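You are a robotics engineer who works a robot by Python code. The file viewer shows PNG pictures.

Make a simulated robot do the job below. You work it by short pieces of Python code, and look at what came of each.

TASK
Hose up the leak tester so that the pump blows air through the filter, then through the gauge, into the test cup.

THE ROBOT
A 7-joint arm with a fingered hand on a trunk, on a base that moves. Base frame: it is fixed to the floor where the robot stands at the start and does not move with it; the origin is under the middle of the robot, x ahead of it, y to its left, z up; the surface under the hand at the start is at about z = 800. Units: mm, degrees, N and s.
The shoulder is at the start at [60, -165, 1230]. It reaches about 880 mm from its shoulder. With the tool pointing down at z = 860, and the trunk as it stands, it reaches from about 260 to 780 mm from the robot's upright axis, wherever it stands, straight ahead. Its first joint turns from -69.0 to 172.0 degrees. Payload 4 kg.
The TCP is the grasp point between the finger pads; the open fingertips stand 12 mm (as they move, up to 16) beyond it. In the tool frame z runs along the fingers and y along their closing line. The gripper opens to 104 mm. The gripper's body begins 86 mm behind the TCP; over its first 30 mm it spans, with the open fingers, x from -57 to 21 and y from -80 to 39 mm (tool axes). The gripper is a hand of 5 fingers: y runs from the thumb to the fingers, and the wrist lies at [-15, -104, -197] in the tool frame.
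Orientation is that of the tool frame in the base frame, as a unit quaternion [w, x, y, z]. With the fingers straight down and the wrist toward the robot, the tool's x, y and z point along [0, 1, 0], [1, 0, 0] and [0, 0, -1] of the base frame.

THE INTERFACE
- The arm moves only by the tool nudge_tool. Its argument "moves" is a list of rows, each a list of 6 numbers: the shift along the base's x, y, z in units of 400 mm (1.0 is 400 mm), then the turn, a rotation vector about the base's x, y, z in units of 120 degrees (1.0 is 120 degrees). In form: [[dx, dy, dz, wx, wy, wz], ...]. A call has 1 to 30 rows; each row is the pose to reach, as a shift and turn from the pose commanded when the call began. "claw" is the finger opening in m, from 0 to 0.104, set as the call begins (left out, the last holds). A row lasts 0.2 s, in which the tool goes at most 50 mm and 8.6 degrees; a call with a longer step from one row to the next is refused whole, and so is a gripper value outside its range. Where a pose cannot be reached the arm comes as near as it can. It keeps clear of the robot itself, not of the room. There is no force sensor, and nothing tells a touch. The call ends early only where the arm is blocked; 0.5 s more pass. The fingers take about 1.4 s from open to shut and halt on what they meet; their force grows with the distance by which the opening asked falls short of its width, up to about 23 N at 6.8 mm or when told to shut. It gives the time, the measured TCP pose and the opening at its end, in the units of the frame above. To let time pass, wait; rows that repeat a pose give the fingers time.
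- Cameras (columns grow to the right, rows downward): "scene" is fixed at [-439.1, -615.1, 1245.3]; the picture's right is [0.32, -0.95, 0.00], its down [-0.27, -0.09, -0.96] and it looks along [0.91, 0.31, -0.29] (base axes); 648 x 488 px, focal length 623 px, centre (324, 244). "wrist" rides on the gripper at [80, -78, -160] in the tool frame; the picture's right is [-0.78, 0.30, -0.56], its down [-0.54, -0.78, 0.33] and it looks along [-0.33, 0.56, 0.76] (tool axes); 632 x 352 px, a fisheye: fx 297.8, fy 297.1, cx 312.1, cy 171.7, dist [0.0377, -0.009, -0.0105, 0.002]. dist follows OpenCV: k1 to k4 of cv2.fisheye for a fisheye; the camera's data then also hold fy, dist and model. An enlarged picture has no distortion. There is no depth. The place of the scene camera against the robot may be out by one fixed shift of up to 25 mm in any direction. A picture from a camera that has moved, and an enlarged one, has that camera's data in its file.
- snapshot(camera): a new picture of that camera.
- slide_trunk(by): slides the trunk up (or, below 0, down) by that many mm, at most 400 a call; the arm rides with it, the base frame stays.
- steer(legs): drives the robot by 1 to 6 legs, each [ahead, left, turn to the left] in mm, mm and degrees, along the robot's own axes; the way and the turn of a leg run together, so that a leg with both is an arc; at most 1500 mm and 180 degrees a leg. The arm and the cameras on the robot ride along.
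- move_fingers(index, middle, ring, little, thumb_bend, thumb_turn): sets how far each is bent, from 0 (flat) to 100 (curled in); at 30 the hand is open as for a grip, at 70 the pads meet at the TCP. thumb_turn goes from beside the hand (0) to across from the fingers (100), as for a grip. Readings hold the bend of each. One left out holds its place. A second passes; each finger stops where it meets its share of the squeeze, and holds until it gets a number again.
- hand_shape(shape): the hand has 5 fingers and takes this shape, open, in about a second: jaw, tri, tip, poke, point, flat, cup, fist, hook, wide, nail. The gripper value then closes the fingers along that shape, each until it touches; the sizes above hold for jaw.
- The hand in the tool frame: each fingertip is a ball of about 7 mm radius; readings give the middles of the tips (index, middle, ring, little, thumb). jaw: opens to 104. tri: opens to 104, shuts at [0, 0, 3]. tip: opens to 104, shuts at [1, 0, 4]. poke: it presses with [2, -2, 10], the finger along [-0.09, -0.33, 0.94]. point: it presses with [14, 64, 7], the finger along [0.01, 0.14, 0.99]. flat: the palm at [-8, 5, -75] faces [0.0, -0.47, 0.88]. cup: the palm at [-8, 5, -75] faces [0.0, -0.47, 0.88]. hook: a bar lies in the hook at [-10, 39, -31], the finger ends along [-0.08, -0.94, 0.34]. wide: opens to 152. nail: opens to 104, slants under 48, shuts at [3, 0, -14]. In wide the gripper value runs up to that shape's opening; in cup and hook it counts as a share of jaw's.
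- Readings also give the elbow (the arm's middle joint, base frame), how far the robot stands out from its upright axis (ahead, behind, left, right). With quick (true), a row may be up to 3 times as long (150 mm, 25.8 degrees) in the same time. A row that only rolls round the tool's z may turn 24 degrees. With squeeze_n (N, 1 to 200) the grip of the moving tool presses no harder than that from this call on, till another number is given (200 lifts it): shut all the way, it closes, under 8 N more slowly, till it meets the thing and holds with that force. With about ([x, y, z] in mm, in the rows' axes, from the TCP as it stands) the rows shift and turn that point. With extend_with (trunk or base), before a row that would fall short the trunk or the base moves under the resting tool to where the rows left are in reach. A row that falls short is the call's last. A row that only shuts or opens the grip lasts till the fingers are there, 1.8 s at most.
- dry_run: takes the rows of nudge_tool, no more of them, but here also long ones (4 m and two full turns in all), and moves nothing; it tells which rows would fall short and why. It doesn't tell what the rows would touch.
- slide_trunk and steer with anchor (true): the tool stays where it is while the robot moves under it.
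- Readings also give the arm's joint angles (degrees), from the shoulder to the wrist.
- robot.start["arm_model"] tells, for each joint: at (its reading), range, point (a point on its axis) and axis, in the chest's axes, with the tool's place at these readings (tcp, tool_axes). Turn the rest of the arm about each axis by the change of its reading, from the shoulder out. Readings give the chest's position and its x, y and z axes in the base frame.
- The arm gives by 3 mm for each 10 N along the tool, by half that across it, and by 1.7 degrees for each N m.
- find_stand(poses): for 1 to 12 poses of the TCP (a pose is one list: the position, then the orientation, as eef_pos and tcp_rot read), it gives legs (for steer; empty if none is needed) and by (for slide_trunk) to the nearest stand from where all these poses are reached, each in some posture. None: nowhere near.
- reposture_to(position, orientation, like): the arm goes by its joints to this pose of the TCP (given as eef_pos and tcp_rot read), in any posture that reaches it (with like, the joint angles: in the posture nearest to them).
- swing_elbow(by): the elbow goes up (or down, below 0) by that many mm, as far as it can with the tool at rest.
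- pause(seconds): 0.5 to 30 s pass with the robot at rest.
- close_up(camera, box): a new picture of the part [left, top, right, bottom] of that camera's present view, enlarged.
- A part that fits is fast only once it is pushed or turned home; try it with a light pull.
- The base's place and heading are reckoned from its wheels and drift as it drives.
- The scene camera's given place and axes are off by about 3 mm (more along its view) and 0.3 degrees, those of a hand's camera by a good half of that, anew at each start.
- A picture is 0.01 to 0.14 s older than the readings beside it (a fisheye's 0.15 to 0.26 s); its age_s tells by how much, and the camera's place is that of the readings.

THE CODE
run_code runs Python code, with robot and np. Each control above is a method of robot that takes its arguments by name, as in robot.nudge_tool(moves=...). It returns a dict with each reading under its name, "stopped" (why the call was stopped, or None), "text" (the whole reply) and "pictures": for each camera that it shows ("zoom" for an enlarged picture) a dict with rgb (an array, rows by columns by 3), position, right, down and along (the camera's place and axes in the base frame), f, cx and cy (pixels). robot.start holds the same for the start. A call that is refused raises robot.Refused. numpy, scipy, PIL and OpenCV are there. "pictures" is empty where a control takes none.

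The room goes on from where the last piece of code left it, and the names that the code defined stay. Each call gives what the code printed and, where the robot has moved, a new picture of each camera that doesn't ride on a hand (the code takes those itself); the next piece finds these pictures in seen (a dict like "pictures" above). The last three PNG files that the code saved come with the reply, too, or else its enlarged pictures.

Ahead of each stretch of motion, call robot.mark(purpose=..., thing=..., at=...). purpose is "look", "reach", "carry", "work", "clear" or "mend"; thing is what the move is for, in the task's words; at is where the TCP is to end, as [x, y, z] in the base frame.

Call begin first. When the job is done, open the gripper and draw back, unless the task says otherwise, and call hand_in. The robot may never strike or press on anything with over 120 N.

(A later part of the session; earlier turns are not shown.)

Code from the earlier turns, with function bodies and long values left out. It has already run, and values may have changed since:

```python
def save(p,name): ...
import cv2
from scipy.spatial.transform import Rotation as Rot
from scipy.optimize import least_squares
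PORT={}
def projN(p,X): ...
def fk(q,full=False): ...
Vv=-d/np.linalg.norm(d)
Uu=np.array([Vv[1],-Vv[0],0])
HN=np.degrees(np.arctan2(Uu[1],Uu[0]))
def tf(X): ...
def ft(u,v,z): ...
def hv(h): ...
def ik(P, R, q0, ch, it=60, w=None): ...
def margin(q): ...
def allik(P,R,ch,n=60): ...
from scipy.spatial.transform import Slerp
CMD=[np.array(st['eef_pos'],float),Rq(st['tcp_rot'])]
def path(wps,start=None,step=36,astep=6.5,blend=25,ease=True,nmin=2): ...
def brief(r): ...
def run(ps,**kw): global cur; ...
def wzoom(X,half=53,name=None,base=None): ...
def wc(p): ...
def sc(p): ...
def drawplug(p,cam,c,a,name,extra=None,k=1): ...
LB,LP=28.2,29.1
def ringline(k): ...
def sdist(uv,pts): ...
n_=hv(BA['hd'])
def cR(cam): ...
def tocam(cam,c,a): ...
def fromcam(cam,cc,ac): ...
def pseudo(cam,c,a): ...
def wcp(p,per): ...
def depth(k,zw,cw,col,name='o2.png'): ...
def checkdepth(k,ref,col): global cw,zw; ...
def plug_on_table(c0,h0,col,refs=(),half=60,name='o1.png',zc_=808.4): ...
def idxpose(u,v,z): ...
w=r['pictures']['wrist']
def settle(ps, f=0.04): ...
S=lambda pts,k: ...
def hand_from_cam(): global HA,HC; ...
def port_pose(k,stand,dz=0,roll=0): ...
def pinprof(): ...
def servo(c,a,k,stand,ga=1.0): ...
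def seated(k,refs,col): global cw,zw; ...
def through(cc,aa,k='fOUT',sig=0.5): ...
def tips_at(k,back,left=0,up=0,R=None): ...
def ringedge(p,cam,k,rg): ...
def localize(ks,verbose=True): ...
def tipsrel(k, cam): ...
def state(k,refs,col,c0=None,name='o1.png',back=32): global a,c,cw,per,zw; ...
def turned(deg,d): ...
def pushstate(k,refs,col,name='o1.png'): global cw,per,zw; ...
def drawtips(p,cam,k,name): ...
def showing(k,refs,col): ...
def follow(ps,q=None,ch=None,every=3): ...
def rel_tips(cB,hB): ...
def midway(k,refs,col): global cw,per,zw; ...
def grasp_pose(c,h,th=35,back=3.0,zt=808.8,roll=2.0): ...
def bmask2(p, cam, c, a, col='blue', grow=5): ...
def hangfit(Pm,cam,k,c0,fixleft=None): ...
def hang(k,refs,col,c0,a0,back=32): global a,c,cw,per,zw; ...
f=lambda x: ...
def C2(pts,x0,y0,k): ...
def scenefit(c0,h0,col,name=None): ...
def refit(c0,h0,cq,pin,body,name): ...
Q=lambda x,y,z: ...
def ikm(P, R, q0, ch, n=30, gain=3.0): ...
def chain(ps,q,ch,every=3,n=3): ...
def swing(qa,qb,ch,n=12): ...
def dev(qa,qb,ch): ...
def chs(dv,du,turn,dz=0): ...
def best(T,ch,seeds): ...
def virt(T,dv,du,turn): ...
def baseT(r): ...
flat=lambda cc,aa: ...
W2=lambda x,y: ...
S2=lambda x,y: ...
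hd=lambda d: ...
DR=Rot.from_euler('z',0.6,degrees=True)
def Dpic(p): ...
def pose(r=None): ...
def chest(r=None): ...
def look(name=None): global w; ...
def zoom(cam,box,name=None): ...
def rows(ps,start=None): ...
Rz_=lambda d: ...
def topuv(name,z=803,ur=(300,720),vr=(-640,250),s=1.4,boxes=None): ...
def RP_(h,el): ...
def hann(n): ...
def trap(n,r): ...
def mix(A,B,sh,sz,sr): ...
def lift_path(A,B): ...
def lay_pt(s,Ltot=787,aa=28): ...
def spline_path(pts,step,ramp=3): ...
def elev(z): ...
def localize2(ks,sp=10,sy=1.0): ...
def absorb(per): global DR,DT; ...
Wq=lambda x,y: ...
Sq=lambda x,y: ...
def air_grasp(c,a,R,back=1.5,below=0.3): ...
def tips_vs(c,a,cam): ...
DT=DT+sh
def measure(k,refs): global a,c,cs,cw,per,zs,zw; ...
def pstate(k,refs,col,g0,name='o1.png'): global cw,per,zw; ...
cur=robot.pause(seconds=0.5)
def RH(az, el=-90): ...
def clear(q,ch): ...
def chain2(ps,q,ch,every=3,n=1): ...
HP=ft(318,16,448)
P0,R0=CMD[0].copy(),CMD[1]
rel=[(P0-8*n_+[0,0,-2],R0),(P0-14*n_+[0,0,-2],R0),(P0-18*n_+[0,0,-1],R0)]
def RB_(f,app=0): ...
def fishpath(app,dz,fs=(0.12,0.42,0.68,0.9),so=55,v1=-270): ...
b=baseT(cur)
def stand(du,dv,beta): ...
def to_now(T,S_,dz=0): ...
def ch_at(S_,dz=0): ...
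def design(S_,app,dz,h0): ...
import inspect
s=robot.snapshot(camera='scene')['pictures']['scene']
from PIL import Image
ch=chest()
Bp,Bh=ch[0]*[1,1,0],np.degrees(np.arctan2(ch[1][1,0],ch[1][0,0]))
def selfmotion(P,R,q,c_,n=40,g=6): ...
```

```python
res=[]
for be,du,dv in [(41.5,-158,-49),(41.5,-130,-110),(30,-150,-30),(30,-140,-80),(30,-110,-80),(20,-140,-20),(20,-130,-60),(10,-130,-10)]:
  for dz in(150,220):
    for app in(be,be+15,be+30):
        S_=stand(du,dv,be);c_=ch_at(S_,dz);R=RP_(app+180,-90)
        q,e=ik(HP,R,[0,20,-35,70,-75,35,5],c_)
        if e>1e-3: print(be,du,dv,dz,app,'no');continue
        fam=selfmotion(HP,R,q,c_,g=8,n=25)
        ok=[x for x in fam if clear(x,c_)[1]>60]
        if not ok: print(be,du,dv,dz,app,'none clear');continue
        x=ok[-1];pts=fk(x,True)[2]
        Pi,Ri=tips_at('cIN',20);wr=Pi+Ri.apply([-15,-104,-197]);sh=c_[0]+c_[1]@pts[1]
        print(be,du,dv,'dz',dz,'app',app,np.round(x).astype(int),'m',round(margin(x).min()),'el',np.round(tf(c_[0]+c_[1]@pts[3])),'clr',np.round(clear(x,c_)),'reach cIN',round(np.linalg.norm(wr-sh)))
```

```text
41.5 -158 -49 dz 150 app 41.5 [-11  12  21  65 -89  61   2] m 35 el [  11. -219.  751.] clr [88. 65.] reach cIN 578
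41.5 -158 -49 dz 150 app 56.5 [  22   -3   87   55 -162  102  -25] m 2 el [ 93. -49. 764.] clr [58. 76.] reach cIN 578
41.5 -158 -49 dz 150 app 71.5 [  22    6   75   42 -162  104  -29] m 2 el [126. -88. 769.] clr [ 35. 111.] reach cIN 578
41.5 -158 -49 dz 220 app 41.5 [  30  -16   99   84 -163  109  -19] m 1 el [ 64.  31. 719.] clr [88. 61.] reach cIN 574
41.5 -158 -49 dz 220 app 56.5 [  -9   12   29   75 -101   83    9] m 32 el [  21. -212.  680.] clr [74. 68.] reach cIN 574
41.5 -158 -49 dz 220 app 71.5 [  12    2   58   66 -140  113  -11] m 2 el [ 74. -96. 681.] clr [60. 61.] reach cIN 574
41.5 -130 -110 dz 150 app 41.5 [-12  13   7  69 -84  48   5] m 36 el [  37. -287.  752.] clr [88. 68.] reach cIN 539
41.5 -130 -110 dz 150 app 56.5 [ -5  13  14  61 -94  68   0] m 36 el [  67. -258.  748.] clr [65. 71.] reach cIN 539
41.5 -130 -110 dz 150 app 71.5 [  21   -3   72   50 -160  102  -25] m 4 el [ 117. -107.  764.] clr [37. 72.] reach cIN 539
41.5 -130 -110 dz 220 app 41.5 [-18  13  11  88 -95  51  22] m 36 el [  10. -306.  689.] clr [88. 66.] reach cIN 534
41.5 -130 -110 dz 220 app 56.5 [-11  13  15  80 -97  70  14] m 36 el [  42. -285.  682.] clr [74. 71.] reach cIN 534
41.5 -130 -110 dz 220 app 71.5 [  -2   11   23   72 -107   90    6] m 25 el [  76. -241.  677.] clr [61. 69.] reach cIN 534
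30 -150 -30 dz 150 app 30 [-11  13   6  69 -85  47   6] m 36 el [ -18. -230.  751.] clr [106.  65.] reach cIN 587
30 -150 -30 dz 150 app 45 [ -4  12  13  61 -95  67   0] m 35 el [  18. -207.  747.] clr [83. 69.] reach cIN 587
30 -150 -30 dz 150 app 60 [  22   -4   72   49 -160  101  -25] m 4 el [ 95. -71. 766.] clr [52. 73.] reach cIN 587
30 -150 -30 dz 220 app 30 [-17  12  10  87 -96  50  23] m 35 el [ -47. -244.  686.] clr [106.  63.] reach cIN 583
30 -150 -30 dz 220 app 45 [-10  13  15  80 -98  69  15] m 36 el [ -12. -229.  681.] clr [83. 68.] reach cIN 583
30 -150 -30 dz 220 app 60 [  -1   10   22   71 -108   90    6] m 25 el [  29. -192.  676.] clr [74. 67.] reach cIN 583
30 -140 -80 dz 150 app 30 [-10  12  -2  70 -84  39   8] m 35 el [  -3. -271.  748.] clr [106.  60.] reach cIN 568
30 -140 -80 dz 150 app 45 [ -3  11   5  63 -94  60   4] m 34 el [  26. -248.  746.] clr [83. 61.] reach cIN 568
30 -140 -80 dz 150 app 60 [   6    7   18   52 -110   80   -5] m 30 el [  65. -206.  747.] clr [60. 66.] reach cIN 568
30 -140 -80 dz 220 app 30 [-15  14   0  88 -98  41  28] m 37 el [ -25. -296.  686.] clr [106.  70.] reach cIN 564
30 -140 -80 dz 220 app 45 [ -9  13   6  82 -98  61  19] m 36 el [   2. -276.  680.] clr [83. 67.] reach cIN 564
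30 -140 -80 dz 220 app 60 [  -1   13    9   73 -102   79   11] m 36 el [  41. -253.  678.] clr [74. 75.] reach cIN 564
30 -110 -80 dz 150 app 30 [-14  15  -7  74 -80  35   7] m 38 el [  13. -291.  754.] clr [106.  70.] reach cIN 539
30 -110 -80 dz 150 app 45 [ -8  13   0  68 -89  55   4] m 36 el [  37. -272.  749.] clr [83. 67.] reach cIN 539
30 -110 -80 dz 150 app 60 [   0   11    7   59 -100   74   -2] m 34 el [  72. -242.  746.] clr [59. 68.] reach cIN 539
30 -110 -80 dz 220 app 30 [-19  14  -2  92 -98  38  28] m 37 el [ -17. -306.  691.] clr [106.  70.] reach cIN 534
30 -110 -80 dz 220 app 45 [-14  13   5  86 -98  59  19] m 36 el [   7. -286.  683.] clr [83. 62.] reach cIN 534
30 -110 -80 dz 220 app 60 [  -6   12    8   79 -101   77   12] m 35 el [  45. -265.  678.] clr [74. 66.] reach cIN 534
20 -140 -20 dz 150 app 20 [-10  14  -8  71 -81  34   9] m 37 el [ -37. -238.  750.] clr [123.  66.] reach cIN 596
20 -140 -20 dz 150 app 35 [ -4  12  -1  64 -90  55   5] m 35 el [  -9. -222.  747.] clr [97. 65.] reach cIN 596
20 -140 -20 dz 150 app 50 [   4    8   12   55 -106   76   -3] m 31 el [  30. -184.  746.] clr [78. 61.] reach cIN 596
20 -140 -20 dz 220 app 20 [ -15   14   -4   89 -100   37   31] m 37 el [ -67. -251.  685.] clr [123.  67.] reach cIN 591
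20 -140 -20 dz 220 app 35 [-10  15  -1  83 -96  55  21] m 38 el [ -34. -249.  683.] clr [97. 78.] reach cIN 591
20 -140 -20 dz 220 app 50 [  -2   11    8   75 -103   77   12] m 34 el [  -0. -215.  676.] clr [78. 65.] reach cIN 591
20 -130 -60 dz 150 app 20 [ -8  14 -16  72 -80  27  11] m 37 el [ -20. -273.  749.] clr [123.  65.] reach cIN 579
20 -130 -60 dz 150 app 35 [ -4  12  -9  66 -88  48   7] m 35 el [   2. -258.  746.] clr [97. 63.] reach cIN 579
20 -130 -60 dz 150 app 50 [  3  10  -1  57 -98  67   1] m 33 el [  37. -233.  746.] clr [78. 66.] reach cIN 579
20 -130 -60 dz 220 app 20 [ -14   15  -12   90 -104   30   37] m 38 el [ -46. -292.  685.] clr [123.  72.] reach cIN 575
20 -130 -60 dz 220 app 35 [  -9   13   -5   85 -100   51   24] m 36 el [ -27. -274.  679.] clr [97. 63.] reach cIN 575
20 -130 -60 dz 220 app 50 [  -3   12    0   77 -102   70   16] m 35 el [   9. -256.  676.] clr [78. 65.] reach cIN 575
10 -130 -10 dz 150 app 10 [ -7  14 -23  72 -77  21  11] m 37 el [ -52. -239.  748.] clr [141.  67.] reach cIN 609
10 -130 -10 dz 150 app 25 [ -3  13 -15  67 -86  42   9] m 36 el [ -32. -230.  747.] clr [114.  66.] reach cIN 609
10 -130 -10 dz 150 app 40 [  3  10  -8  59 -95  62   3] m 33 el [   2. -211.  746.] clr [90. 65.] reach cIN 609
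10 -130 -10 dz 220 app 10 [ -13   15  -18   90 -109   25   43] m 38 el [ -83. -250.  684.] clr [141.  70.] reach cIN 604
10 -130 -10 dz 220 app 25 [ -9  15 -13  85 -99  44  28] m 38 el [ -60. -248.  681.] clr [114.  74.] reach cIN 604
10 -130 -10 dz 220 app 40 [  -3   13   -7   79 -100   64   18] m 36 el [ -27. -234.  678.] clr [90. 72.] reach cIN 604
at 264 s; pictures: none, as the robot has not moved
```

```python
def FK(q,c_):
    p,r=fk(q);return c_[0]+c_[1]@p,Rot.from_matrix(c_[1]@r)
def bez(Q,t):
    from math import comb
    n=len(Q)-1;return np.array([sum(comb(n,i)*(1-s)**(n-i)*s**i*Q[i] for i in range(n+1)) for s in t])
def jplan(qa,qb,c_,ct=45,cb=45,extra=None,init=None):
    ts=np.linspace(0,1,19)[1:-1]
    def f(x):
        Q=[qa,x[:7],x[7:],qb];qs=bez(Q,ts);r=list((np.diff(Q,2,axis=0)/25).ravel())
        for q in qs:
            a,b=clear(q,c_);r+=[max(0,ct-a)/4,max(0,cb-b)/6,max(0,22-margin(q).min())/3]
            if extra: r+=extra(q)
        return np.array(r)
    x0=np.r_[qa+(qb-qa)/3,qa+(qb-qa)*2/3] if init is None else init
    x=least_squares(f,x0,diff_step=1e-3,max_nfev=40).x
    return [qa,x[:7],x[7:],qb]
def jshow(Q,c_,n=11):
    for q in bez(Q,np.linspace(0,1,n)):
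        P,R=FK(q,c_);pts=fk(q,True)[2];f_=tf(R.apply([0.819,0,0.574]))
        print(np.round(q).astype(int),'tcp',np.round(tf(P)),'pin',round(np.degrees(np.arctan2(f_[1],f_[0]))),round(np.degrees(np.arcsin(np.clip(f_[2],-1,1)))),'el',np.round(tf(c_[0]+c_[1]@pts[3])),'wr',np.round(tf(c_[0]+c_[1]@pts[5])),'clr',np.round(clear(q,c_)))
P0,R0=CMD[0].copy(),CMD[1]
P1=(P0-55*n_+[0,0,55],R0)
qA,_=ik(*P1,cur['joint angles'],ch)
back=220;S_=(Bp-back*hv(Bh),Bh);print(tf(S_[0]))
dz=180;app=35;c0=ch_at(S_,0);c1=ch_at(S_,dz)
RG=RP_(app+180,-90)
qG,e=ik(HP,RG,[-11,12,21,65,-89,61,2],c1);print(np.round(qG),e,clear(qG,c1))
PG0=HP-55*hv(app+HN)+[0,0,dz]
qC,e=ik(PG0,RG,qG,c0);print(np.round(qC),e,clear(qC,c0))
Q=jplan(qA,qC,c0,init=np.r_[qA+[-30,0,0,30,0,40,-20],qC+[-20,0,0,40,0,-30,20]])
jshow(Q,c0)
```

```text
[-195.92  -81.92    0.  ]
[ -9.  11.  20.  71. -93.  54.  13.] 7.015355139473908e-07 (np.float64(97.20393630533417), np.float64(58.68242459610343))
[-17.   9.  22.  78. -92.  55.  11.] 1.1733014707929942e-06 (np.float64(54.645828968108944), np.float64(47.25922786547815))
[  6  14  33 112 -33 -95  99] tcp [ 449. -251.  913.] pin 0 0 el [  52. -201.  905.] wr [ 324. -146. 1066.] clr [ 97. 100.]
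[  0  13  23 114 -38 -75  91] tcp [ 474. -167.  929.] pin 26 5 el [  23. -215.  900.] wr [ 289.  -97. 1034.] clr [114.  81.]
[ -5  12  14 115 -42 -56  84] tcp [464. -74. 935.] pin 50 3 el [  -4. -228.  897.] wr [ 251.  -64. 1002.] clr [119.  66.]
[-10  11   7 115 -47 -38  76] tcp [430.  10. 929.] pin 70 -4 el [ -27. -240.  898.] wr [217. -44. 971.] clr [113.  56.]
[-13  11   3 114 -52 -21  68] tcp [383.  74. 914.] pin 86 -14 el [ -45. -249.  899.] wr [189. -35. 942.] clr [94. 50.]
[-16  10   1 111 -58  -5  59] tcp [335. 116. 889.] pin 97 -26 el [ -60. -257.  902.] wr [171. -34. 912.] clr [61. 47.]
[-18  10   0 107 -64   9  50] tcp [296. 135. 852.] pin 105 -38 el [ -69. -262.  904.] wr [163. -42. 882.] clr [43. 45.]
[-19   9   2 102 -70  23  41] tcp [271. 131. 804.] pin 109 -52 el [ -75. -265.  905.] wr [165. -60. 849.] clr [50. 45.]
[-19   9   7  95 -77  35  31] tcp [262. 105. 747.] pin 111 -66 el [ -76. -267.  906.] wr [176. -90. 816.] clr [56. 45.]
[-19   9  13  87 -84  45  21] tcp [265.  55. 686.] pin 110 -79 el [ -73. -265.  905.] wr [ 192. -133.  784.] clr [56. 46.]
[-17   9  22  78 -92  55  11] tcp [273. -16. 628.] pin 35 -90 el [ -66. -262.  904.] wr [ 208. -189.  753.] clr [55. 47.]
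at 264 s; pictures: none, as the robot has not moved
```

```python
def dry(ps):
    try: t=robot.dry_run(moves=rows(ps))['text']
    except robot.Refused as e: t='REFUSED '+str(e)
    print(t.split('\nfingertips')[0]);return t
outp=[FK(q,c0) for q in bez(Q,np.linspace(0,1,15)[1:])]
vp=[P1]+[to_now(T,S_) for T in outp]
dry(vp)
# tighter variant
def ex(q):
    P=tf(FK(q,c0)[0]);return [max(0,P[1]-30)/12]
Q2=jplan(qA,qC,c0,ct=50,cb=40,extra=ex,init=np.r_[Q[1],Q[2]]);jshow(Q2,c0)
outp2=[FK(q,c0) for q in bez(Q2,np.linspace(0,1,15)[1:])]
dry([P1]+[to_now(T,S_) for T in outp2]);
```

```text
would fall short: row 13, 14, 15 (row 13: the arm would meet the robot's body; short by 18.0 mm and 115.0 degrees; another posture of the arm reaches the last pose; with extend_with the robot looks for a place from which the rows are in reach)
[  6  14  33 112 -33 -95  99] tcp [ 449. -251.  913.] pin 0 0 el [  52. -201.  905.] wr [ 324. -146. 1066.] clr [ 97. 100.]
[ -5  12  27 117 -37 -73  92] tcp [ 458. -206.  928.] pin 24 6 el [   1. -232.  899.] wr [ 274. -129. 1029.] clr [111.  73.]
[-14  11  22 121 -40 -53  86] tcp [ 443. -143.  935.] pin 47 4 el [ -43. -259.  902.] wr [ 230. -121.  998.] clr [119.  59.]
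[-21  10  18 122 -44 -34  79] tcp [410. -81. 931.] pin 66 -3 el [ -78. -280.  911.] wr [ 193. -119.  972.] clr [116.  56.]
[-26   9  15 122 -49 -16  71] tcp [368. -31. 917.] pin 81 -13 el [-103. -296.  920.] wr [ 165. -122.  946.] clr [98. 58.]
[-30   9  13 120 -55   0  62] tcp [326.   5. 891.] pin 93 -25 el [-119. -305.  928.] wr [ 148. -128.  920.] clr [64. 61.]
[-31   8  13 115 -61  14  53] tcp [290.  26. 854.] pin 101 -38 el [-127. -309.  932.] wr [ 140. -136.  892.] clr [48. 62.]
[-31   8  13 109 -68  27  44] tcp [265.  32. 805.] pin 108 -52 el [-126. -306.  930.] wr [ 143. -147.  860.] clr [56. 60.]
[-28   8  15 101 -75  38  33] tcp [254.  25. 747.] pin 113 -66 el [-116. -298.  924.] wr [ 156. -160.  825.] clr [63. 56.]
[-24   8  18  90 -83  47  22] tcp [258.   7. 686.] pin 116 -79 el [ -96. -284.  914.] wr [ 178. -175.  789.] clr [63. 50.]
[-17   9  22  78 -92  55  11] tcp [273. -16. 628.] pin 35 -90 el [ -66. -262.  904.] wr [ 208. -189.  753.] clr [55. 47.]
would fall short: row 13, 14, 15 (row 13: the arm would meet the robot's body; short by 12.0 mm and 99.0 degrees; another posture of the arm reaches the last pose; with extend_with the robot looks for a place from which the rows are in reach)
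at 264 s; pictures: scene
```

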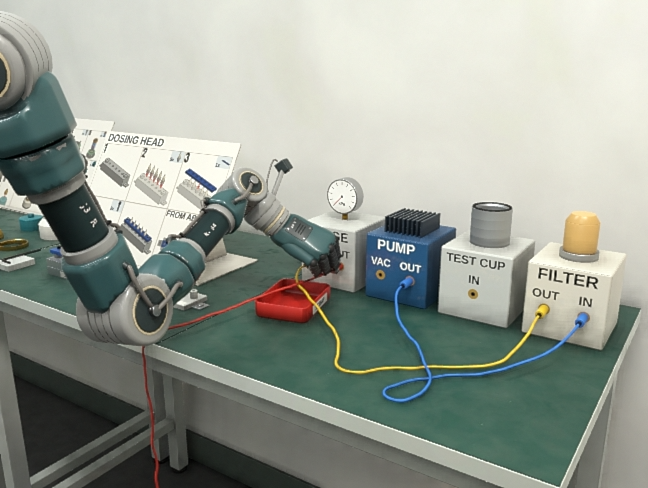

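```python
for back in(150,260):
  S_=(Bp-back*hv(Bh),Bh)
  for dz in(180,330,450):
    for app in(-15,-45,-75):
        c_=ch_at(S_,dz);R=RP_(app+180,-90)
        sols=[x for x in allik(HP,R,c_,n=24) if x[5]<0]
        sols=[x for x in sols if clear(x,c_)[1]>30]
        if not sols: print(back,dz,app,'none');continue
        sols.sort(key=lambda x:-margin(x).min())
        for x in sols[:2]:
            pts=fk(x,True)[2]
            print(back,'dz',dz,'app',app,np.round(x).astype(int),'m',round(margin(x).min()),'el',np.round(tf(c_[0]+c_[1]@pts[3])),'wr',np.round(tf(c_[0]+c_[1]@pts[5])),'clr',np.round(clear(x,c_)))
```

```text
150 dz 180 app -15 [-18  31 -32  89 -68 -40  42] m 48 el [  62. -292.  762.] wr [143. -45. 573.] clr [160. 129.]
150 dz 180 app -15 [-23  20 -17  89 -74 -28  34] m 43 el [   1. -275.  747.] wr [143. -45. 573.] clr [160. 102.]
150 dz 180 app -45 [ -2  27 -48  83 -49 -75  47] m 40 el [ 101. -222.  739.] wr [136.  50. 574.] clr [154. 120.]
150 dz 180 app -45 [-14   9 -19  83 -67 -56  34] m 32 el [  -7. -197.  718.] wr [136.  50. 573.] clr [158.  36.]
150 dz 180 app -75 [  4  10 -32  69 -49 -89  48] m 26 el [  69. -130.  715.] wr [177. 137. 573.] clr [147.  58.]
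150 dz 180 app -75 [  4  11 -34  69 -48 -90  49] m 25 el [  75. -131.  716.] wr [177. 137. 573.] clr [147.  63.]
150 dz 330 app -15 [  8  62 -71 121 -40 -71  42] m 23 el [ 224. -315.  727.] wr [143. -45. 573.] clr [ 31. 134.]
150 dz 330 app -15 [ 25  63 -90 121 -38 -76  49] m 23 el [ 256. -292.  745.] wr [143. -45. 573.] clr [ -1. 134.]
150 dz 330 app -45 [  28   49  -85  115  -20 -104   53] m 11 el [ 254. -224.  690.] wr [136.  50. 573.] clr [  2. 139.]
150 dz 330 app -45 [  42   48 -101  115  -12 -107   62] m 8 el [ 285. -194.  718.] wr [136.  50. 573.] clr [-30. 139.]
150 dz 330 app -75 [  -1   14  -27  102  -51 -104   25] m 11 el [  66. -164.  567.] wr [177. 137. 573.] clr [147.  71.]
150 dz 330 app -75 [  75   27 -135  102   47 -107  104] m 8 el [322. -28. 807.] wr [177. 137. 573.] clr [-66. 211.]
150 dz 450 app -15 [ 44  74 -98 141 -25 -82  41] m 3 el [ 276. -309.  697.] wr [143. -45. 573.] clr [-21. 134.]
150 dz 450 app -15 [ 39  74 -94 141 -25 -82  40] m 3 el [ 272. -313.  693.] wr [143. -45. 573.] clr [-16. 134.]
150 dz 450 app -45 [-12  23 -22 134 -43 -91  -3] m 10 el [  55. -241.  465.] wr [136.  50. 573.] clr [158.  99.]
150 dz 450 app -45 [-15  14 -17 134 -46 -84 -10] m 10 el [  11. -220.  454.] wr [136.  50. 573.] clr [158.  66.]
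150 dz 450 app -75 [   4   13  -24  119  -55 -114    4] m 1 el [  83. -143.  448.] wr [177. 137. 573.] clr [147.  76.]
150 dz 450 app -75 [   4   14  -25  119  -54 -115    5] m 0 el [  89. -146.  450.] wr [177. 137. 573.] clr [147.  82.]
260 dz 180 app -15 [  9  36 -57  76 -51 -45  46] m 59 el [  91. -293.  770.] wr [143. -45. 573.] clr [160. 191.]
260 dz 180 app -15 [ 29  41 -91  76 -39 -58  62] m 56 el [ 160. -258.  813.] wr [143. -45. 573.] clr [ 95. 221.]
260 dz 180 app -45 [  8  16 -36  67 -51 -63  38] m 39 el [  26. -210.  725.] wr [136.  50. 573.] clr [158.  97.]
260 dz 180 app -45 [  7  15 -34  67 -53 -62  37] m 38 el [  20. -208.  723.] wr [136.  50. 573.] clr [158.  90.]
260 dz 180 app -75 [  47   12 -110   42   24  -86   77] m 29 el [141. -69. 816.] wr [177. 137. 573.] clr [115. 194.]
260 dz 180 app -75 [ 43  13 -98  42  13 -87  73] m 28 el [133. -83. 803.] wr [177. 137. 573.] clr [122. 185.]
260 dz 330 app -15 [ 30  56 -80 108 -26 -65  40] m 36 el [ 185. -325.  725.] wr [143. -45. 573.] clr [ 70. 221.]
260 dz 330 app -15 [ 29  56 -78 108 -26 -65  40] m 36 el [ 183. -326.  723.] wr [143. -45. 573.] clr [ 72. 221.]
260 dz 330 app -45 [  76   32 -136   99   18  -93   81] m 11 el [ 248. -127.  816.] wr [136.  50. 573.] clr [  8. 242.]
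260 dz 330 app -75 [ 12  -2 -11  81 -62 -87  17] m 21 el [ -17. -118.  572.] wr [177. 137. 573.] clr [147.  34.]
260 dz 330 app -75 [ 17  10 -28  81 -46 -99  25] m 16 el [  45. -155.  583.] wr [177. 137. 574.] clr [147. 100.]
260 dz 450 app -15 [ 56  66 -95 126 -10 -73  37] m 18 el [ 221. -333.  691.] wr [143. -45. 573.] clr [ 35. 221.]
260 dz 450 app -15 [  84   61 -128  126   -8  -76   51] m 18 el [ 248. -291.  750.] wr [143. -45. 573.] clr [  7. 221.]
260 dz 450 app -45 [  8  22 -24 117 -35 -90  -3] m 25 el [  49. -239.  466.] wr [136.  50. 573.] clr [158. 129.]
260 dz 450 app -45 [  79   46 -117  117   15 -102   62] m 13 el [ 260. -203.  726.] wr [136.  50. 573.] clr [ -5. 242.]
260 450 -75 none
at 264 s; pictures: none, as the robot has not moved
```

```python
def trip(back,dz,app,verbose=False):
    S_=(Bp-back*hv(Bh),Bh);c0=ch_at(S_,0);c1=ch_at(S_,dz);RG=RP_(app+180,-90)
    qG,e=ik(HP,RG,[0,14,-28,70,-56,-58,36],c1)
    PG0=HP-55*hv(app+HN)+[0,0,dz];qC,e2=ik(PG0,RG,qG,c0)
    ex=lambda q:[max(0,q[5]+35)/4]
    Qo=jplan(qA,qC,c0,ct=50,cb=50,extra=ex,init=np.r_[qA+[-20,0,-20,20,0,20,-20],qC+[-15,0,0,30,0,0,10]])
    qI,e3=ik(*tips_at('cIN',70,0,8),[40,15,20,60,-30,-60,100],c1)
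    Qb=jplan(qG,qI,c1,ct=50,cb=50,extra=ex,init=np.r_[qG+[-15,0,0,50,0,0,10],qI+[-40,10,-20,60,0,0,-20]])
    if verbose: jshow(Qo,c0);print();jshow(Qb,c1)
    o=[to_now(FK(q,c0),S_) for q in bez(Qo,np.linspace(0,1,11)[1:])]
    g=[to_now((HP,RG),S_,dz)]
    b=[to_now(FK(q,c1),S_,dz) for q in bez(Qb,np.linspace(0,1,15)[1:])]+[to_now(tips_at('cIN',20),S_,dz)]
    print('back',back,'dz',dz,'app',app,'qG',np.round(qG),'qI',np.round(qI),round(e3,3));dry([P1]+o+g+b)
    return S_,Qo,Qb
T1=trip(230,180,-45,True)
T2=trip(230,180,-30)
T3=trip(230,180,-60)
```

```text
[  6  14  33 112 -33 -95  99] tcp [ 442. -258.  913.] pin 0 0 el [  44. -207.  905.] wr [ 316. -153. 1066.] clr [ 97. 100.]
[  3  14  17 116 -30 -90  93] tcp [ 439. -121.  919.] pin 25 1 el [  34. -211.  903.] wr [ 274.  -69. 1061.] clr [103.  92.]
[  1  14   2 119 -28 -85  88] tcp [396.  -7. 905.] pin 47 -2 el [  24. -216.  901.] wr [ 222.   -9. 1045.] clr [89. 85.]
[  0  14 -10 120 -27 -81  82] tcp [336.  74. 878.] pin 65 -7 el [  15. -220.  899.] wr [ 171.   31. 1023.] clr [62. 80.]
[ -2  15 -20 119 -28 -77  77] tcp [275. 125. 844.] pin 80 -14 el [   6. -224.  898.] wr [125.  57. 996.] clr [53. 75.]
[ -3  15 -28 115 -30 -74  70] tcp [226. 151. 806.] pin 92 -21 el [  -0. -227.  898.] wr [ 89.  74. 965.] clr [75. 71.]
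[ -3  14 -34 110 -33 -71  64] tcp [196. 158. 764.] pin 100 -31 el [  -5. -226.  897.] wr [ 64.  85. 929.] clr [90. 66.]
[ -3  13 -37 103 -38 -68  57] tcp [189. 151. 722.] pin 106 -42 el [  -8. -222.  896.] wr [ 51.  93. 889.] clr [99. 61.]
[ -2  12 -37  94 -44 -67  50] tcp [204. 131. 683.] pin 109 -56 el [ -10. -214.  894.] wr [ 54.  97. 845.] clr [89. 55.]
[ -1  10 -35  83 -52 -65  43] tcp [238.  99. 651.] pin 108 -72 el [ -10. -200.  893.] wr [ 70.  96. 799.] clr [63. 48.]
[  2   8 -31  70 -61 -64  36] tcp [279.  55. 628.] pin -45 -90 el [  -8. -180.  892.] wr [ 97.  89. 753.] clr [33. 41.]

[  1  13 -28  72 -57 -60  35] tcp [318.  16. 448.] pin -45 -90 el [  10. -207.  717.] wr [136.  50. 573.] clr [158.  69.]
[-20   9   1  88 -60 -64  40] tcp [ 287. -205.  469.] pin 52 -85 el [ -86. -275.  727.] wr [141. -91. 595.] clr [143.  46.]
[-34   8  26 102 -61 -67  44] tcp [ 261. -417.  576.] pin -18 -73 el [-143. -327.  760.] wr [ 148. -242.  658.] clr [65. 71.]
[-42   9  45 113 -61 -69  49] tcp [ 239. -544.  726.] pin -30 -54 el [-167. -362.  792.] wr [ 150. -340.  751.] clr [ 55. 101.]
[-45  12  58 120 -60 -71  54] tcp [ 227. -594.  856.] pin -31 -36 el [-163. -384.  807.] wr [ 156. -383.  837.] clr [ 46. 123.]
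[-42  16  67 123 -58 -73  60] tcp [ 229. -606.  936.] pin -27 -21 el [-137. -392.  804.] wr [ 170. -394.  897.] clr [ 70. 136.]
[-34  21  71 122 -55 -75  65] tcp [ 251. -608.  963.] pin -23 -10 el [ -90. -386.  788.] wr [ 197. -393.  932.] clr [112. 144.]
[-22  26  69 117 -50 -77  70] tcp [ 303. -602.  946.] pin -18 -3 el [ -23. -365.  771.] wr [ 243. -387.  949.] clr [116. 155.]
[ -6  31  63 107 -45 -79  75] tcp [ 394. -571.  905.] pin -14 1 el [  58. -328.  768.] wr [ 313. -370.  959.] clr [ 87. 179.]
[ 14  36  52  91 -37 -82  81] tcp [ 513. -494.  868.] pin -8 2 el [ 145. -280.  794.] wr [ 404. -332.  976.] clr [ 52. 222.]
[ 37  40  35  71 -28 -85  86] tcp [ 624. -374.  863.] pin 0 0 el [ 222. -232.  858.] wr [ 499. -269. 1016.] clr [ 46. 274.]
back 230 dz 180 app -45 qG [  1.  13. -28.  72. -57. -60.  35.] qI [ 37.  40.  35.  71. -28. -85.  86.] 0.0
every row is in reach
back 230 dz 180 app -30 qG [ -3.  21. -32.  78. -57. -49.  34.] qI [ 37.  40.  35.  71. -28. -85.  86.] 0.0
every row is in reach
back 230 dz 180 app -60 qG [  7.   6. -24.  63. -58. -70.  39.] qI [ 37.  40.  35.  71. -28. -85.  86.] 0.0
every row is in reach
at 264 s; pictures: scene
```

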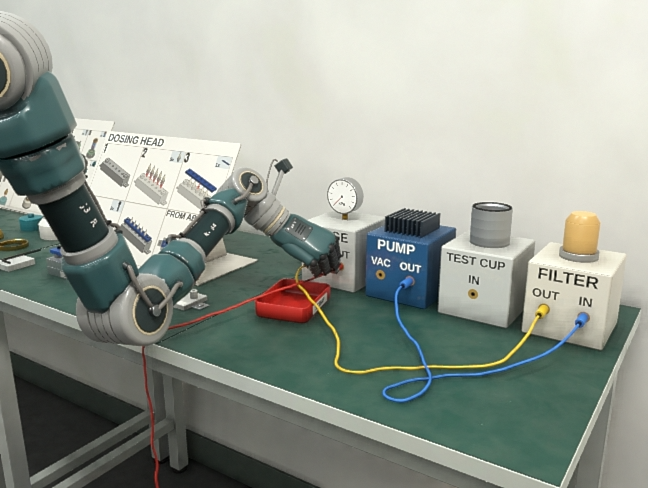

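```python
robot.mark(purpose='clear',thing='red hose plug in gauge OUT',at=[float(a) for a in P1[0]])
ps=rel+path([P1],start=rel[-1],step=26)
print([np.round(tf(p[0])) for p in ps])
run(ps,claw=0.028,squeeze_n=200)
zs=zoom('scene',[280,230,400,320])
look('w.png')
save(zs,'zs.png')
```

```text
[array([ 661., -105.,  856.]), array([ 655., -105.,  856.]), array([ 651., -105.,  857.]), array([ 646., -105.,  864.]), array([ 633., -105.,  885.]), array([ 619., -105.,  905.]), array([ 614., -105.,  913.])]
t 266.2 stopped None | uvz [ 611.74 -106.35  910.8 ] err [-2.37 -1.04 -1.71] rot err [-0.19  0.17 -0.03] gap 28.3
  q [4.5, 13.1, 33.4, 113.2, -33.8, -95.8, 98.4] elbow [210.36 -60.01 901.9 ] tips [0.2, 21.3, 3.5] [0.5, -22.0, 2.2] trunk [-724.0, 186.0] base [-14.6, 69.4, 26.4]
at 266 s; pictures: scene, w.png, zs.png
```

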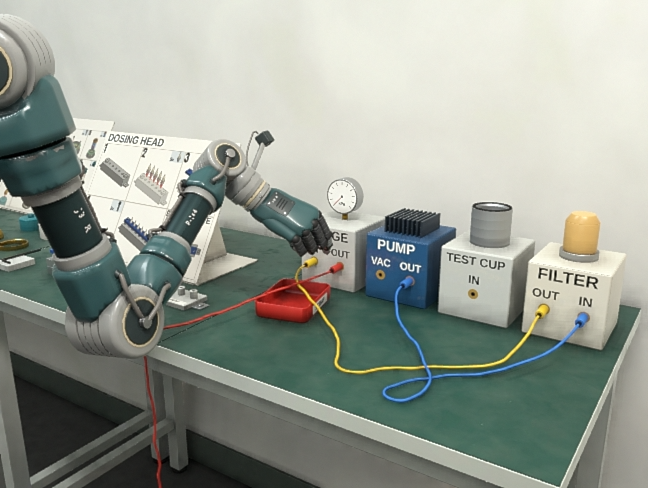

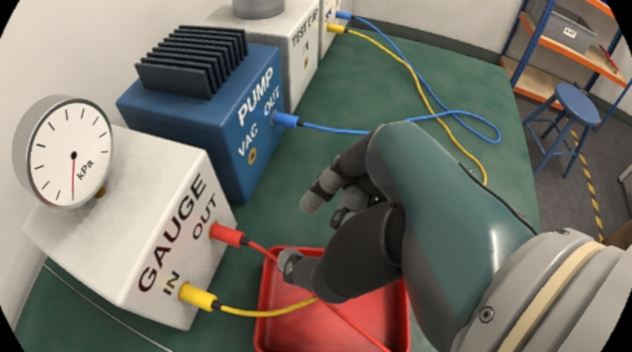

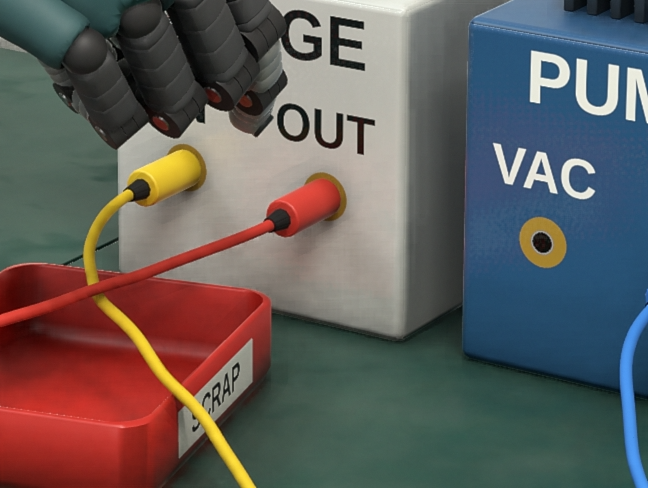

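```python
drawplug(zs,sc(zs),PORT['gOUT']-LB/2*n_,n_,'zs.png')
zw=wzoom(PORT['gOUT']-14*n_,base=wc(w));save(zw,'zw.png')
ch=chest();Bp,Bh=ch[0]*[1,1,0],np.degrees(np.arctan2(ch[1][1,0],ch[1][0,0]))
qA=np.array(cur['joint angles'])
back=230;dz=180;app=-45
S_=(Bp-back*hv(Bh),Bh);c0=ch_at(S_,0);c1=ch_at(S_,dz);RG=RP_(app+180,-90)
qG,e=ik(HP,RG,[0,14,-28,70,-56,-58,36],c1)
PG0=HP-70*hv(app+HN)+[0,0,dz];qC,e2=ik(PG0,RG,qG+[0,3,-5,0,0,0,0],c0)
ex=lambda q:[max(0,q[5]+35)/4,max(0,tf(FK(q,c0)[0])[1]-70)/10]
Qo=jplan(qA,qC,c0,ct=50,cb=50,extra=ex,init=np.r_[qA+[-20,0,-20,20,0,20,-20],qC+[-15,0,0,30,0,0,10]]);jshow(Qo,c0)
dry([to_now(FK(q,c0),S_) for q in bez(Qo,np.linspace(0,1,21)[1:])]+[to_now((HP,RG),S_,dz)]);
```

```text
[  4  13  33 113 -34 -96  98] tcp [ 436. -260.  913.] pin 0 0 el [  40. -210.  903.] wr [ 311. -154. 1065.] clr [97. 94.]
[  1  14  15 119 -39 -93  93] tcp [ 423. -152.  929.] pin 21 -1 el [  27. -222.  901.] wr [ 260.  -67. 1057.] clr [113.  88.]
[ -2  15  -1 122 -44 -91  87] tcp [384. -65. 921.] pin 38 -7 el [  15. -235.  901.] wr [ 200.  -12. 1038.] clr [105.  85.]
[ -5  17 -14 123 -48 -89  81] tcp [336.  -5. 900.] pin 52 -15 el [   5. -247.  902.] wr [ 144.   20. 1013.] clr [78. 84.]
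[ -6  18 -24 122 -52 -87  75] tcp [290.  34. 871.] pin 62 -25 el [  -2. -256.  903.] wr [ 97.  38. 985.] clr [48. 84.]
[ -8  18 -31 119 -55 -85  69] tcp [253.  56. 836.] pin 70 -35 el [  -7. -261.  904.] wr [ 62.  48. 953.] clr [63. 82.]
[ -8  18 -37 113 -57 -82  62] tcp [229.  67. 798.] pin 76 -45 el [  -9. -261.  903.] wr [ 40.  56. 917.] clr [89. 69.]
[ -7  17 -39 105 -59 -79  56] tcp [221.  72. 757.] pin 78 -57 el [ -10. -254.  901.] wr [ 32.  63. 877.] clr [87. 65.]
[ -5  15 -40  95 -60 -76  50] tcp [228.  71. 715.] pin 78 -68 el [  -9. -238.  898.] wr [ 39.  73. 834.] clr [81. 67.]
[ -2  12 -38  83 -60 -72  43] tcp [247.  69. 672.] pin 73 -79 el [  -7. -212.  894.] wr [ 59.  84. 792.] clr [62. 54.]
[  3   7 -34  69 -60 -67  37] tcp [268.  66. 628.] pin -45 -90 el [  -3. -175.  892.] wr [ 86. 100. 753.] clr [43. 40.]
every row is in reach
at 272 s; pictures: scene, zs.png, zw.png
```

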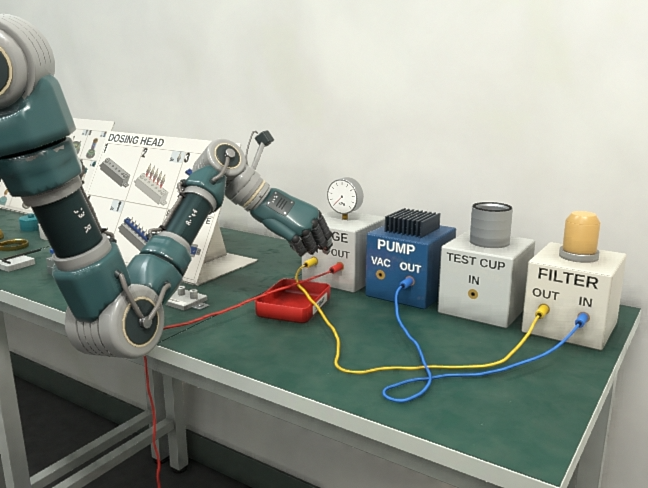

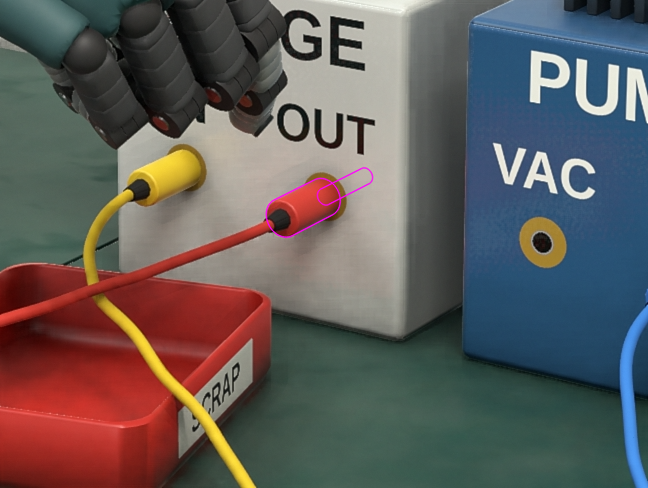

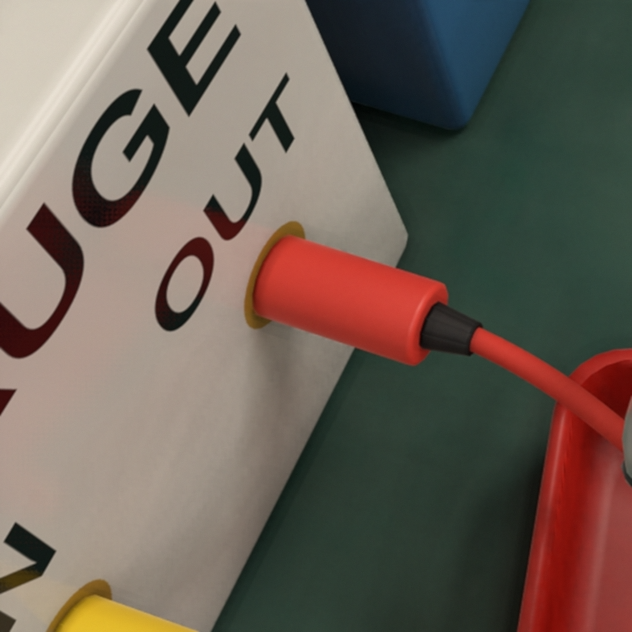

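```python
robot.mark(purpose='mend',thing='red hose plug hanging over the bench edge',at=[float(a) for a in HP])
cur=robot.steer(legs=[[-230,0,0]])
CMD[0],CMD[1]=pose(cur);CMD[0]=CMD[0].copy()
brief(cur)
look('w.png')
per=localize2(['pVAC','cIN'])
```

```text
t 273.5 stopped None | uvz [ 442.61 -255.21  910.1 ] err [0. 0. 0.] rot err [0. 0. 0.] gap 28.3
  q [4.6, 13.0, 33.3, 113.2, -33.9, -95.8, 98.4] elbow [  41.4  -206.78  903.3 ] tips [0.2, 21.3, 3.5] [0.5, -22.0, 2.2] trunk [-724.0, 186.0] base [-218.9, -31.1, 26.4]
rings [('pVAC', 19, 0.2), ('cIN', 18, 0.63)] per [-3.22 -4.75  0.37 -0.05 -0.01  0.08]
at 274 s; pictures: scene, w.png
```

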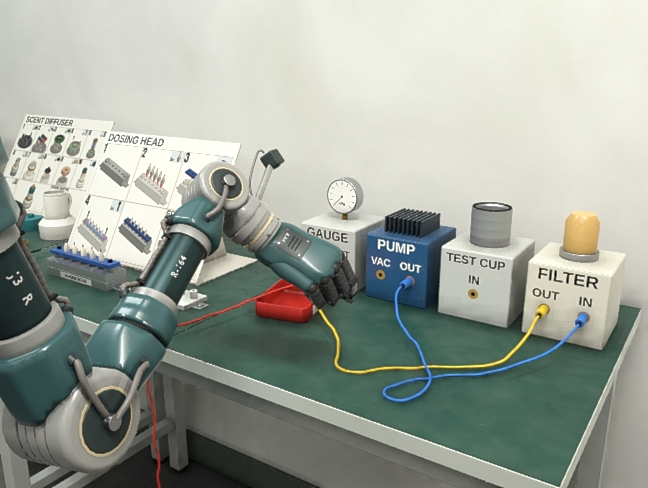

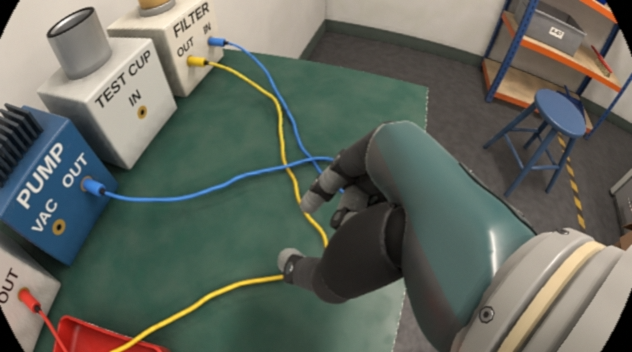

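```python
look()
per=localize2(['pVAC','cIN'])
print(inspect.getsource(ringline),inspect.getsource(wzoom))
ims=[]
for k in ['pVAC','cIN']:
    p=wzoom(PORT[k],base=wc(w));im=p['rgb'].copy()
    for cam,col in((wc(p),(0,255,255)),(wcp(p,per),(255,0,255))):
        uv=projN(cam,ringline(k));cv2.polylines(im,[(uv*16).astype(np.int32)],True,col,1,cv2.LINE_AA,4)
    ims.append(im)
Image.fromarray(np.hstack(ims)).save('r.png')
```

```text
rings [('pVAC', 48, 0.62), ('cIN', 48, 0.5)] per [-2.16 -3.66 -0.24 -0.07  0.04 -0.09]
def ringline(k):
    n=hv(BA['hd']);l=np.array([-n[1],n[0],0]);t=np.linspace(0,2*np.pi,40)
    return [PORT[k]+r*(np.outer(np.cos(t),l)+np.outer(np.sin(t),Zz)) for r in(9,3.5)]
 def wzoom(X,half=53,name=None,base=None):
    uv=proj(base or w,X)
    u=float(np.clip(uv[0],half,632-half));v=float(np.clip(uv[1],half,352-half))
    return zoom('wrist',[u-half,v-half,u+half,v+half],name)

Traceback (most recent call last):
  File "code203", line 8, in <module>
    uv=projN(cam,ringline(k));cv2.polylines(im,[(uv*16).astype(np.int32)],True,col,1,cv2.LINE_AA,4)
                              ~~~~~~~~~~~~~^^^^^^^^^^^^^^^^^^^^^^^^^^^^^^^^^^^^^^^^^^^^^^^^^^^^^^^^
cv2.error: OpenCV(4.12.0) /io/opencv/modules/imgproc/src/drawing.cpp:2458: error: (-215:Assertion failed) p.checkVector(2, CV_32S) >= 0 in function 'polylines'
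at 277 s; pictures: 914_zoom.png, 915_zoom.png, 916_zoom.png
```

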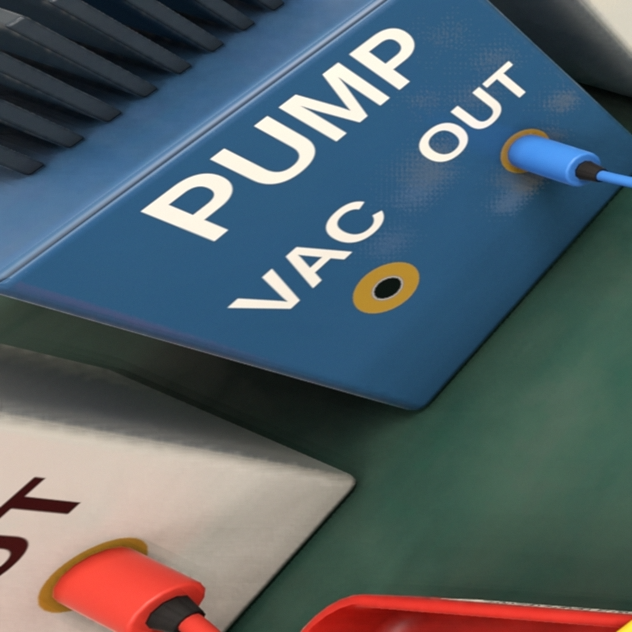

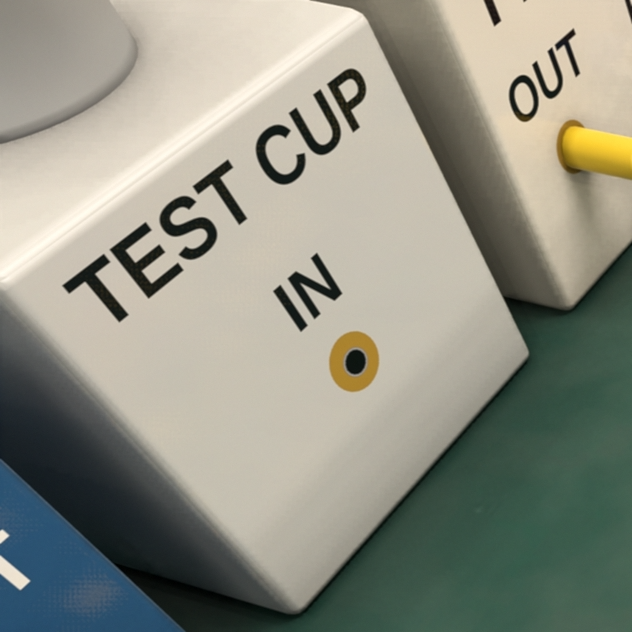

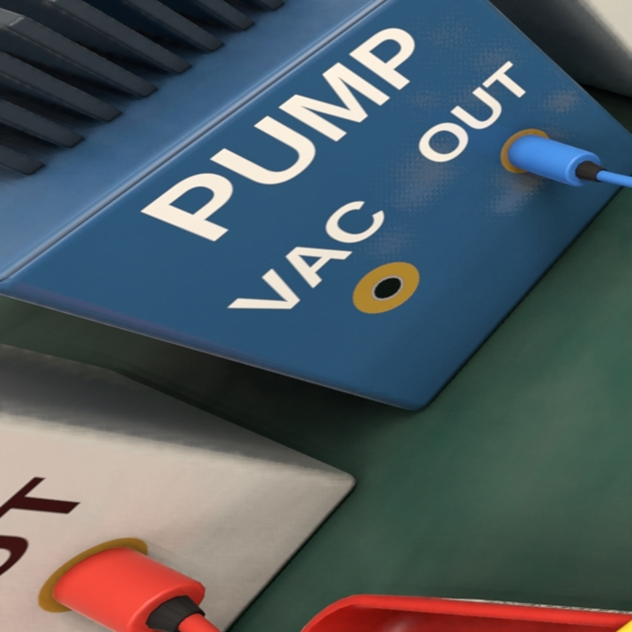

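```python
absorb(per);CMD[0],CMD[1]=pose(cur)
ch=chest();Bp,Bh=ch[0]*[1,1,0],np.degrees(np.arctan2(ch[1][1,0],ch[1][0,0]));print(tf(Bp),Bh)
def resample(Ts,step=40,astep=7.2,ramp=2.5):
    Ps=np.array([T[0] for T in Ts]);Rs=Rot.concatenate([T[1] for T in Ts])
    c=np.maximum(np.linalg.norm(np.diff(Ps,axis=0),axis=1)/step,np.degrees((Rs[1:]*Rs[:-1].inv()).magnitude())/astep)
    S_=np.r_[0,np.cumsum(c)];n=int(np.ceil(S_[-1]+ramp));s=np.clip(trap(n,ramp)*S_[-1],0,S_[-1]);sl=Slerp(S_,Rs)
    return [(np.array([np.interp(x,S_,Ps[:,j]) for j in range(3)]),sl([x])[0]) for x in s]
def jpath(Q,c_,A,B,n=80):
    t=np.linspace(0,1,n);Ts=[FK(q,c_) for q in bez(Q,t)]
    dA,dB=A[0]-Ts[0][0],B[0]-Ts[-1][0];rA,rB=(A[1]*Ts[0][1].inv()).as_rotvec(),(B[1]*Ts[-1][1].inv()).as_rotvec()
    return [(P+dA*(1-s)+dB*s,Rot.from_rotvec(rA*(1-s)+rB*s)*R) for (P,R),s in zip(Ts,t)]
qA=np.array(cur['joint angles']);c0=ch;c1=(ch[0]-[0,0,dz],ch[1])
PG0=HP-75*hv(app+HN)+[0,0,dz];qC,e2=ik(PG0,RG,[0,12,-38,72,-56,-67,38],c0)
ex=lambda q:[max(0,q[5]+35)/4,max(0,tf(FK(q,c0)[0])[1]-80)/10]
Qo=jplan(qA,qC,c0,ct=55,cb=45,extra=ex,init=np.r_[Qo[1],Qo[2]]);jshow(Qo,c0)
ps=resample(jpath(Qo,c0,CMD,(PG0,RG)));print(len(ps))
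dry(ps);
# where would the plug show in the wrist picture at the end?
for X in (HP,HP+[0,0,dz]):
    Pc=PG0+RG.apply([80,-78,-160]);d=RG.inv().apply(X-Pc);d/=np.linalg.norm(d)
    cx_,cy_,cz_=d@[-0.78,0.30,-0.56],d@[-0.54,-0.78,0.33],d@[-0.33,0.56,0.76];th=np.arccos(cz_);r=np.hypot(cx_,cy_)
    print(312+298*th*cx_/r,172+297*th*cy_/r)
```

```text
[-199.38  -91.06    0.  ] 26.402444494894578
[  5  13  33 113 -34 -96  98] tcp [ 437. -258.  911.] pin 0 0 el [  41. -210.  902.] wr [ 312. -153. 1064.] clr [96. 93.]
[  1  13  15 119 -41 -94  93] tcp [ 419. -154.  924.] pin 19 -2 el [  23. -216.  898.] wr [ 260.  -66. 1054.] clr [108.  79.]
[ -2  13   0 122 -47 -92  87] tcp [380. -70. 918.] pin 35 -7 el [   6. -223.  896.] wr [ 199.   -9. 1036.] clr [102.  69.]
[ -5  13 -12 123 -52 -90  81] tcp [332.  -9. 901.] pin 48 -14 el [  -8. -231.  895.] wr [ 142.   26. 1014.] clr [79. 62.]
[ -7  13 -22 122 -55 -89  75] tcp [286.  32. 875.] pin 58 -23 el [ -18. -239.  895.] wr [ 94.  47. 989.] clr [53. 59.]
[ -8  13 -30 119 -58 -87  69] tcp [248.  58. 843.] pin 66 -33 el [ -24. -243.  896.] wr [ 57.  60. 959.] clr [66. 57.]
[ -8  13 -36 113 -60 -84  63] tcp [221.  74. 805.] pin 73 -43 el [ -27. -244.  896.] wr [ 31.  70. 924.] clr [97. 54.]
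[ -7  13 -39 105 -61 -82  57] tcp [208.  81. 762.] pin 77 -55 el [ -25. -238.  895.] wr [ 20.  79. 883.] clr [100.  50.]
[ -5  12 -41  95 -61 -79  50] tcp [212.  82. 717.] pin 78 -67 el [ -19. -226.  893.] wr [ 24.  87. 839.] clr [96. 51.]
[ -1  11 -40  83 -60 -75  44] tcp [232.  78. 671.] pin 76 -79 el [  -8. -206.  892.] wr [ 46.  95. 794.] clr [76. 48.]
[  4   9 -38  70 -58 -70  38] tcp [265.  69. 628.] pin -47 -90 el [   7. -175.  892.] wr [ 83. 103. 754.] clr [46. 48.]
25
every row is in reach
145.83085646107526 202.89916446052564
306.58159046829843 263.3521887804344
at 280 s; pictures: scene
```

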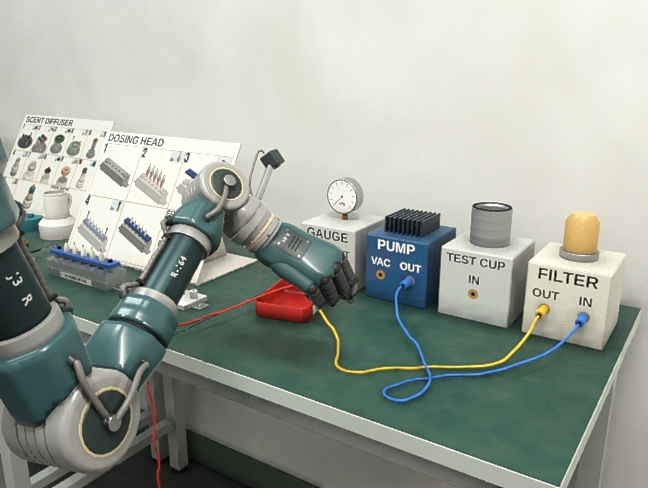

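```python
robot.mark(purpose='mend',thing='red hose plug hanging over the bench edge',at=[float(a) for a in HP])
run(ps,claw=0.034)
time_=__import__('time');time_.sleep(0.4)
look('w.png');w1=w
z1=wzoom(HP,base=wc(w));save(z1,'z1.png')
```

```text
t 285.1 stopped None | uvz [262.99  70.3  627.8 ] err [-1.97  1.27 -0.2 ] rot err [0.43 0.2  0.17] gap 32.9
  q [6.3, 11.1, -43.3, 69.7, -53.6, -72.5, 40.3] elbow [  23.26 -175.85  899.7 ] tips [0.1, 23.4, 4.2] [-0.8, -24.8, 3.0] trunk [-724.0, 186.0] base [-218.5, -32.6, 26.0]
at 286 s; pictures: scene, w.png, z1.png
```

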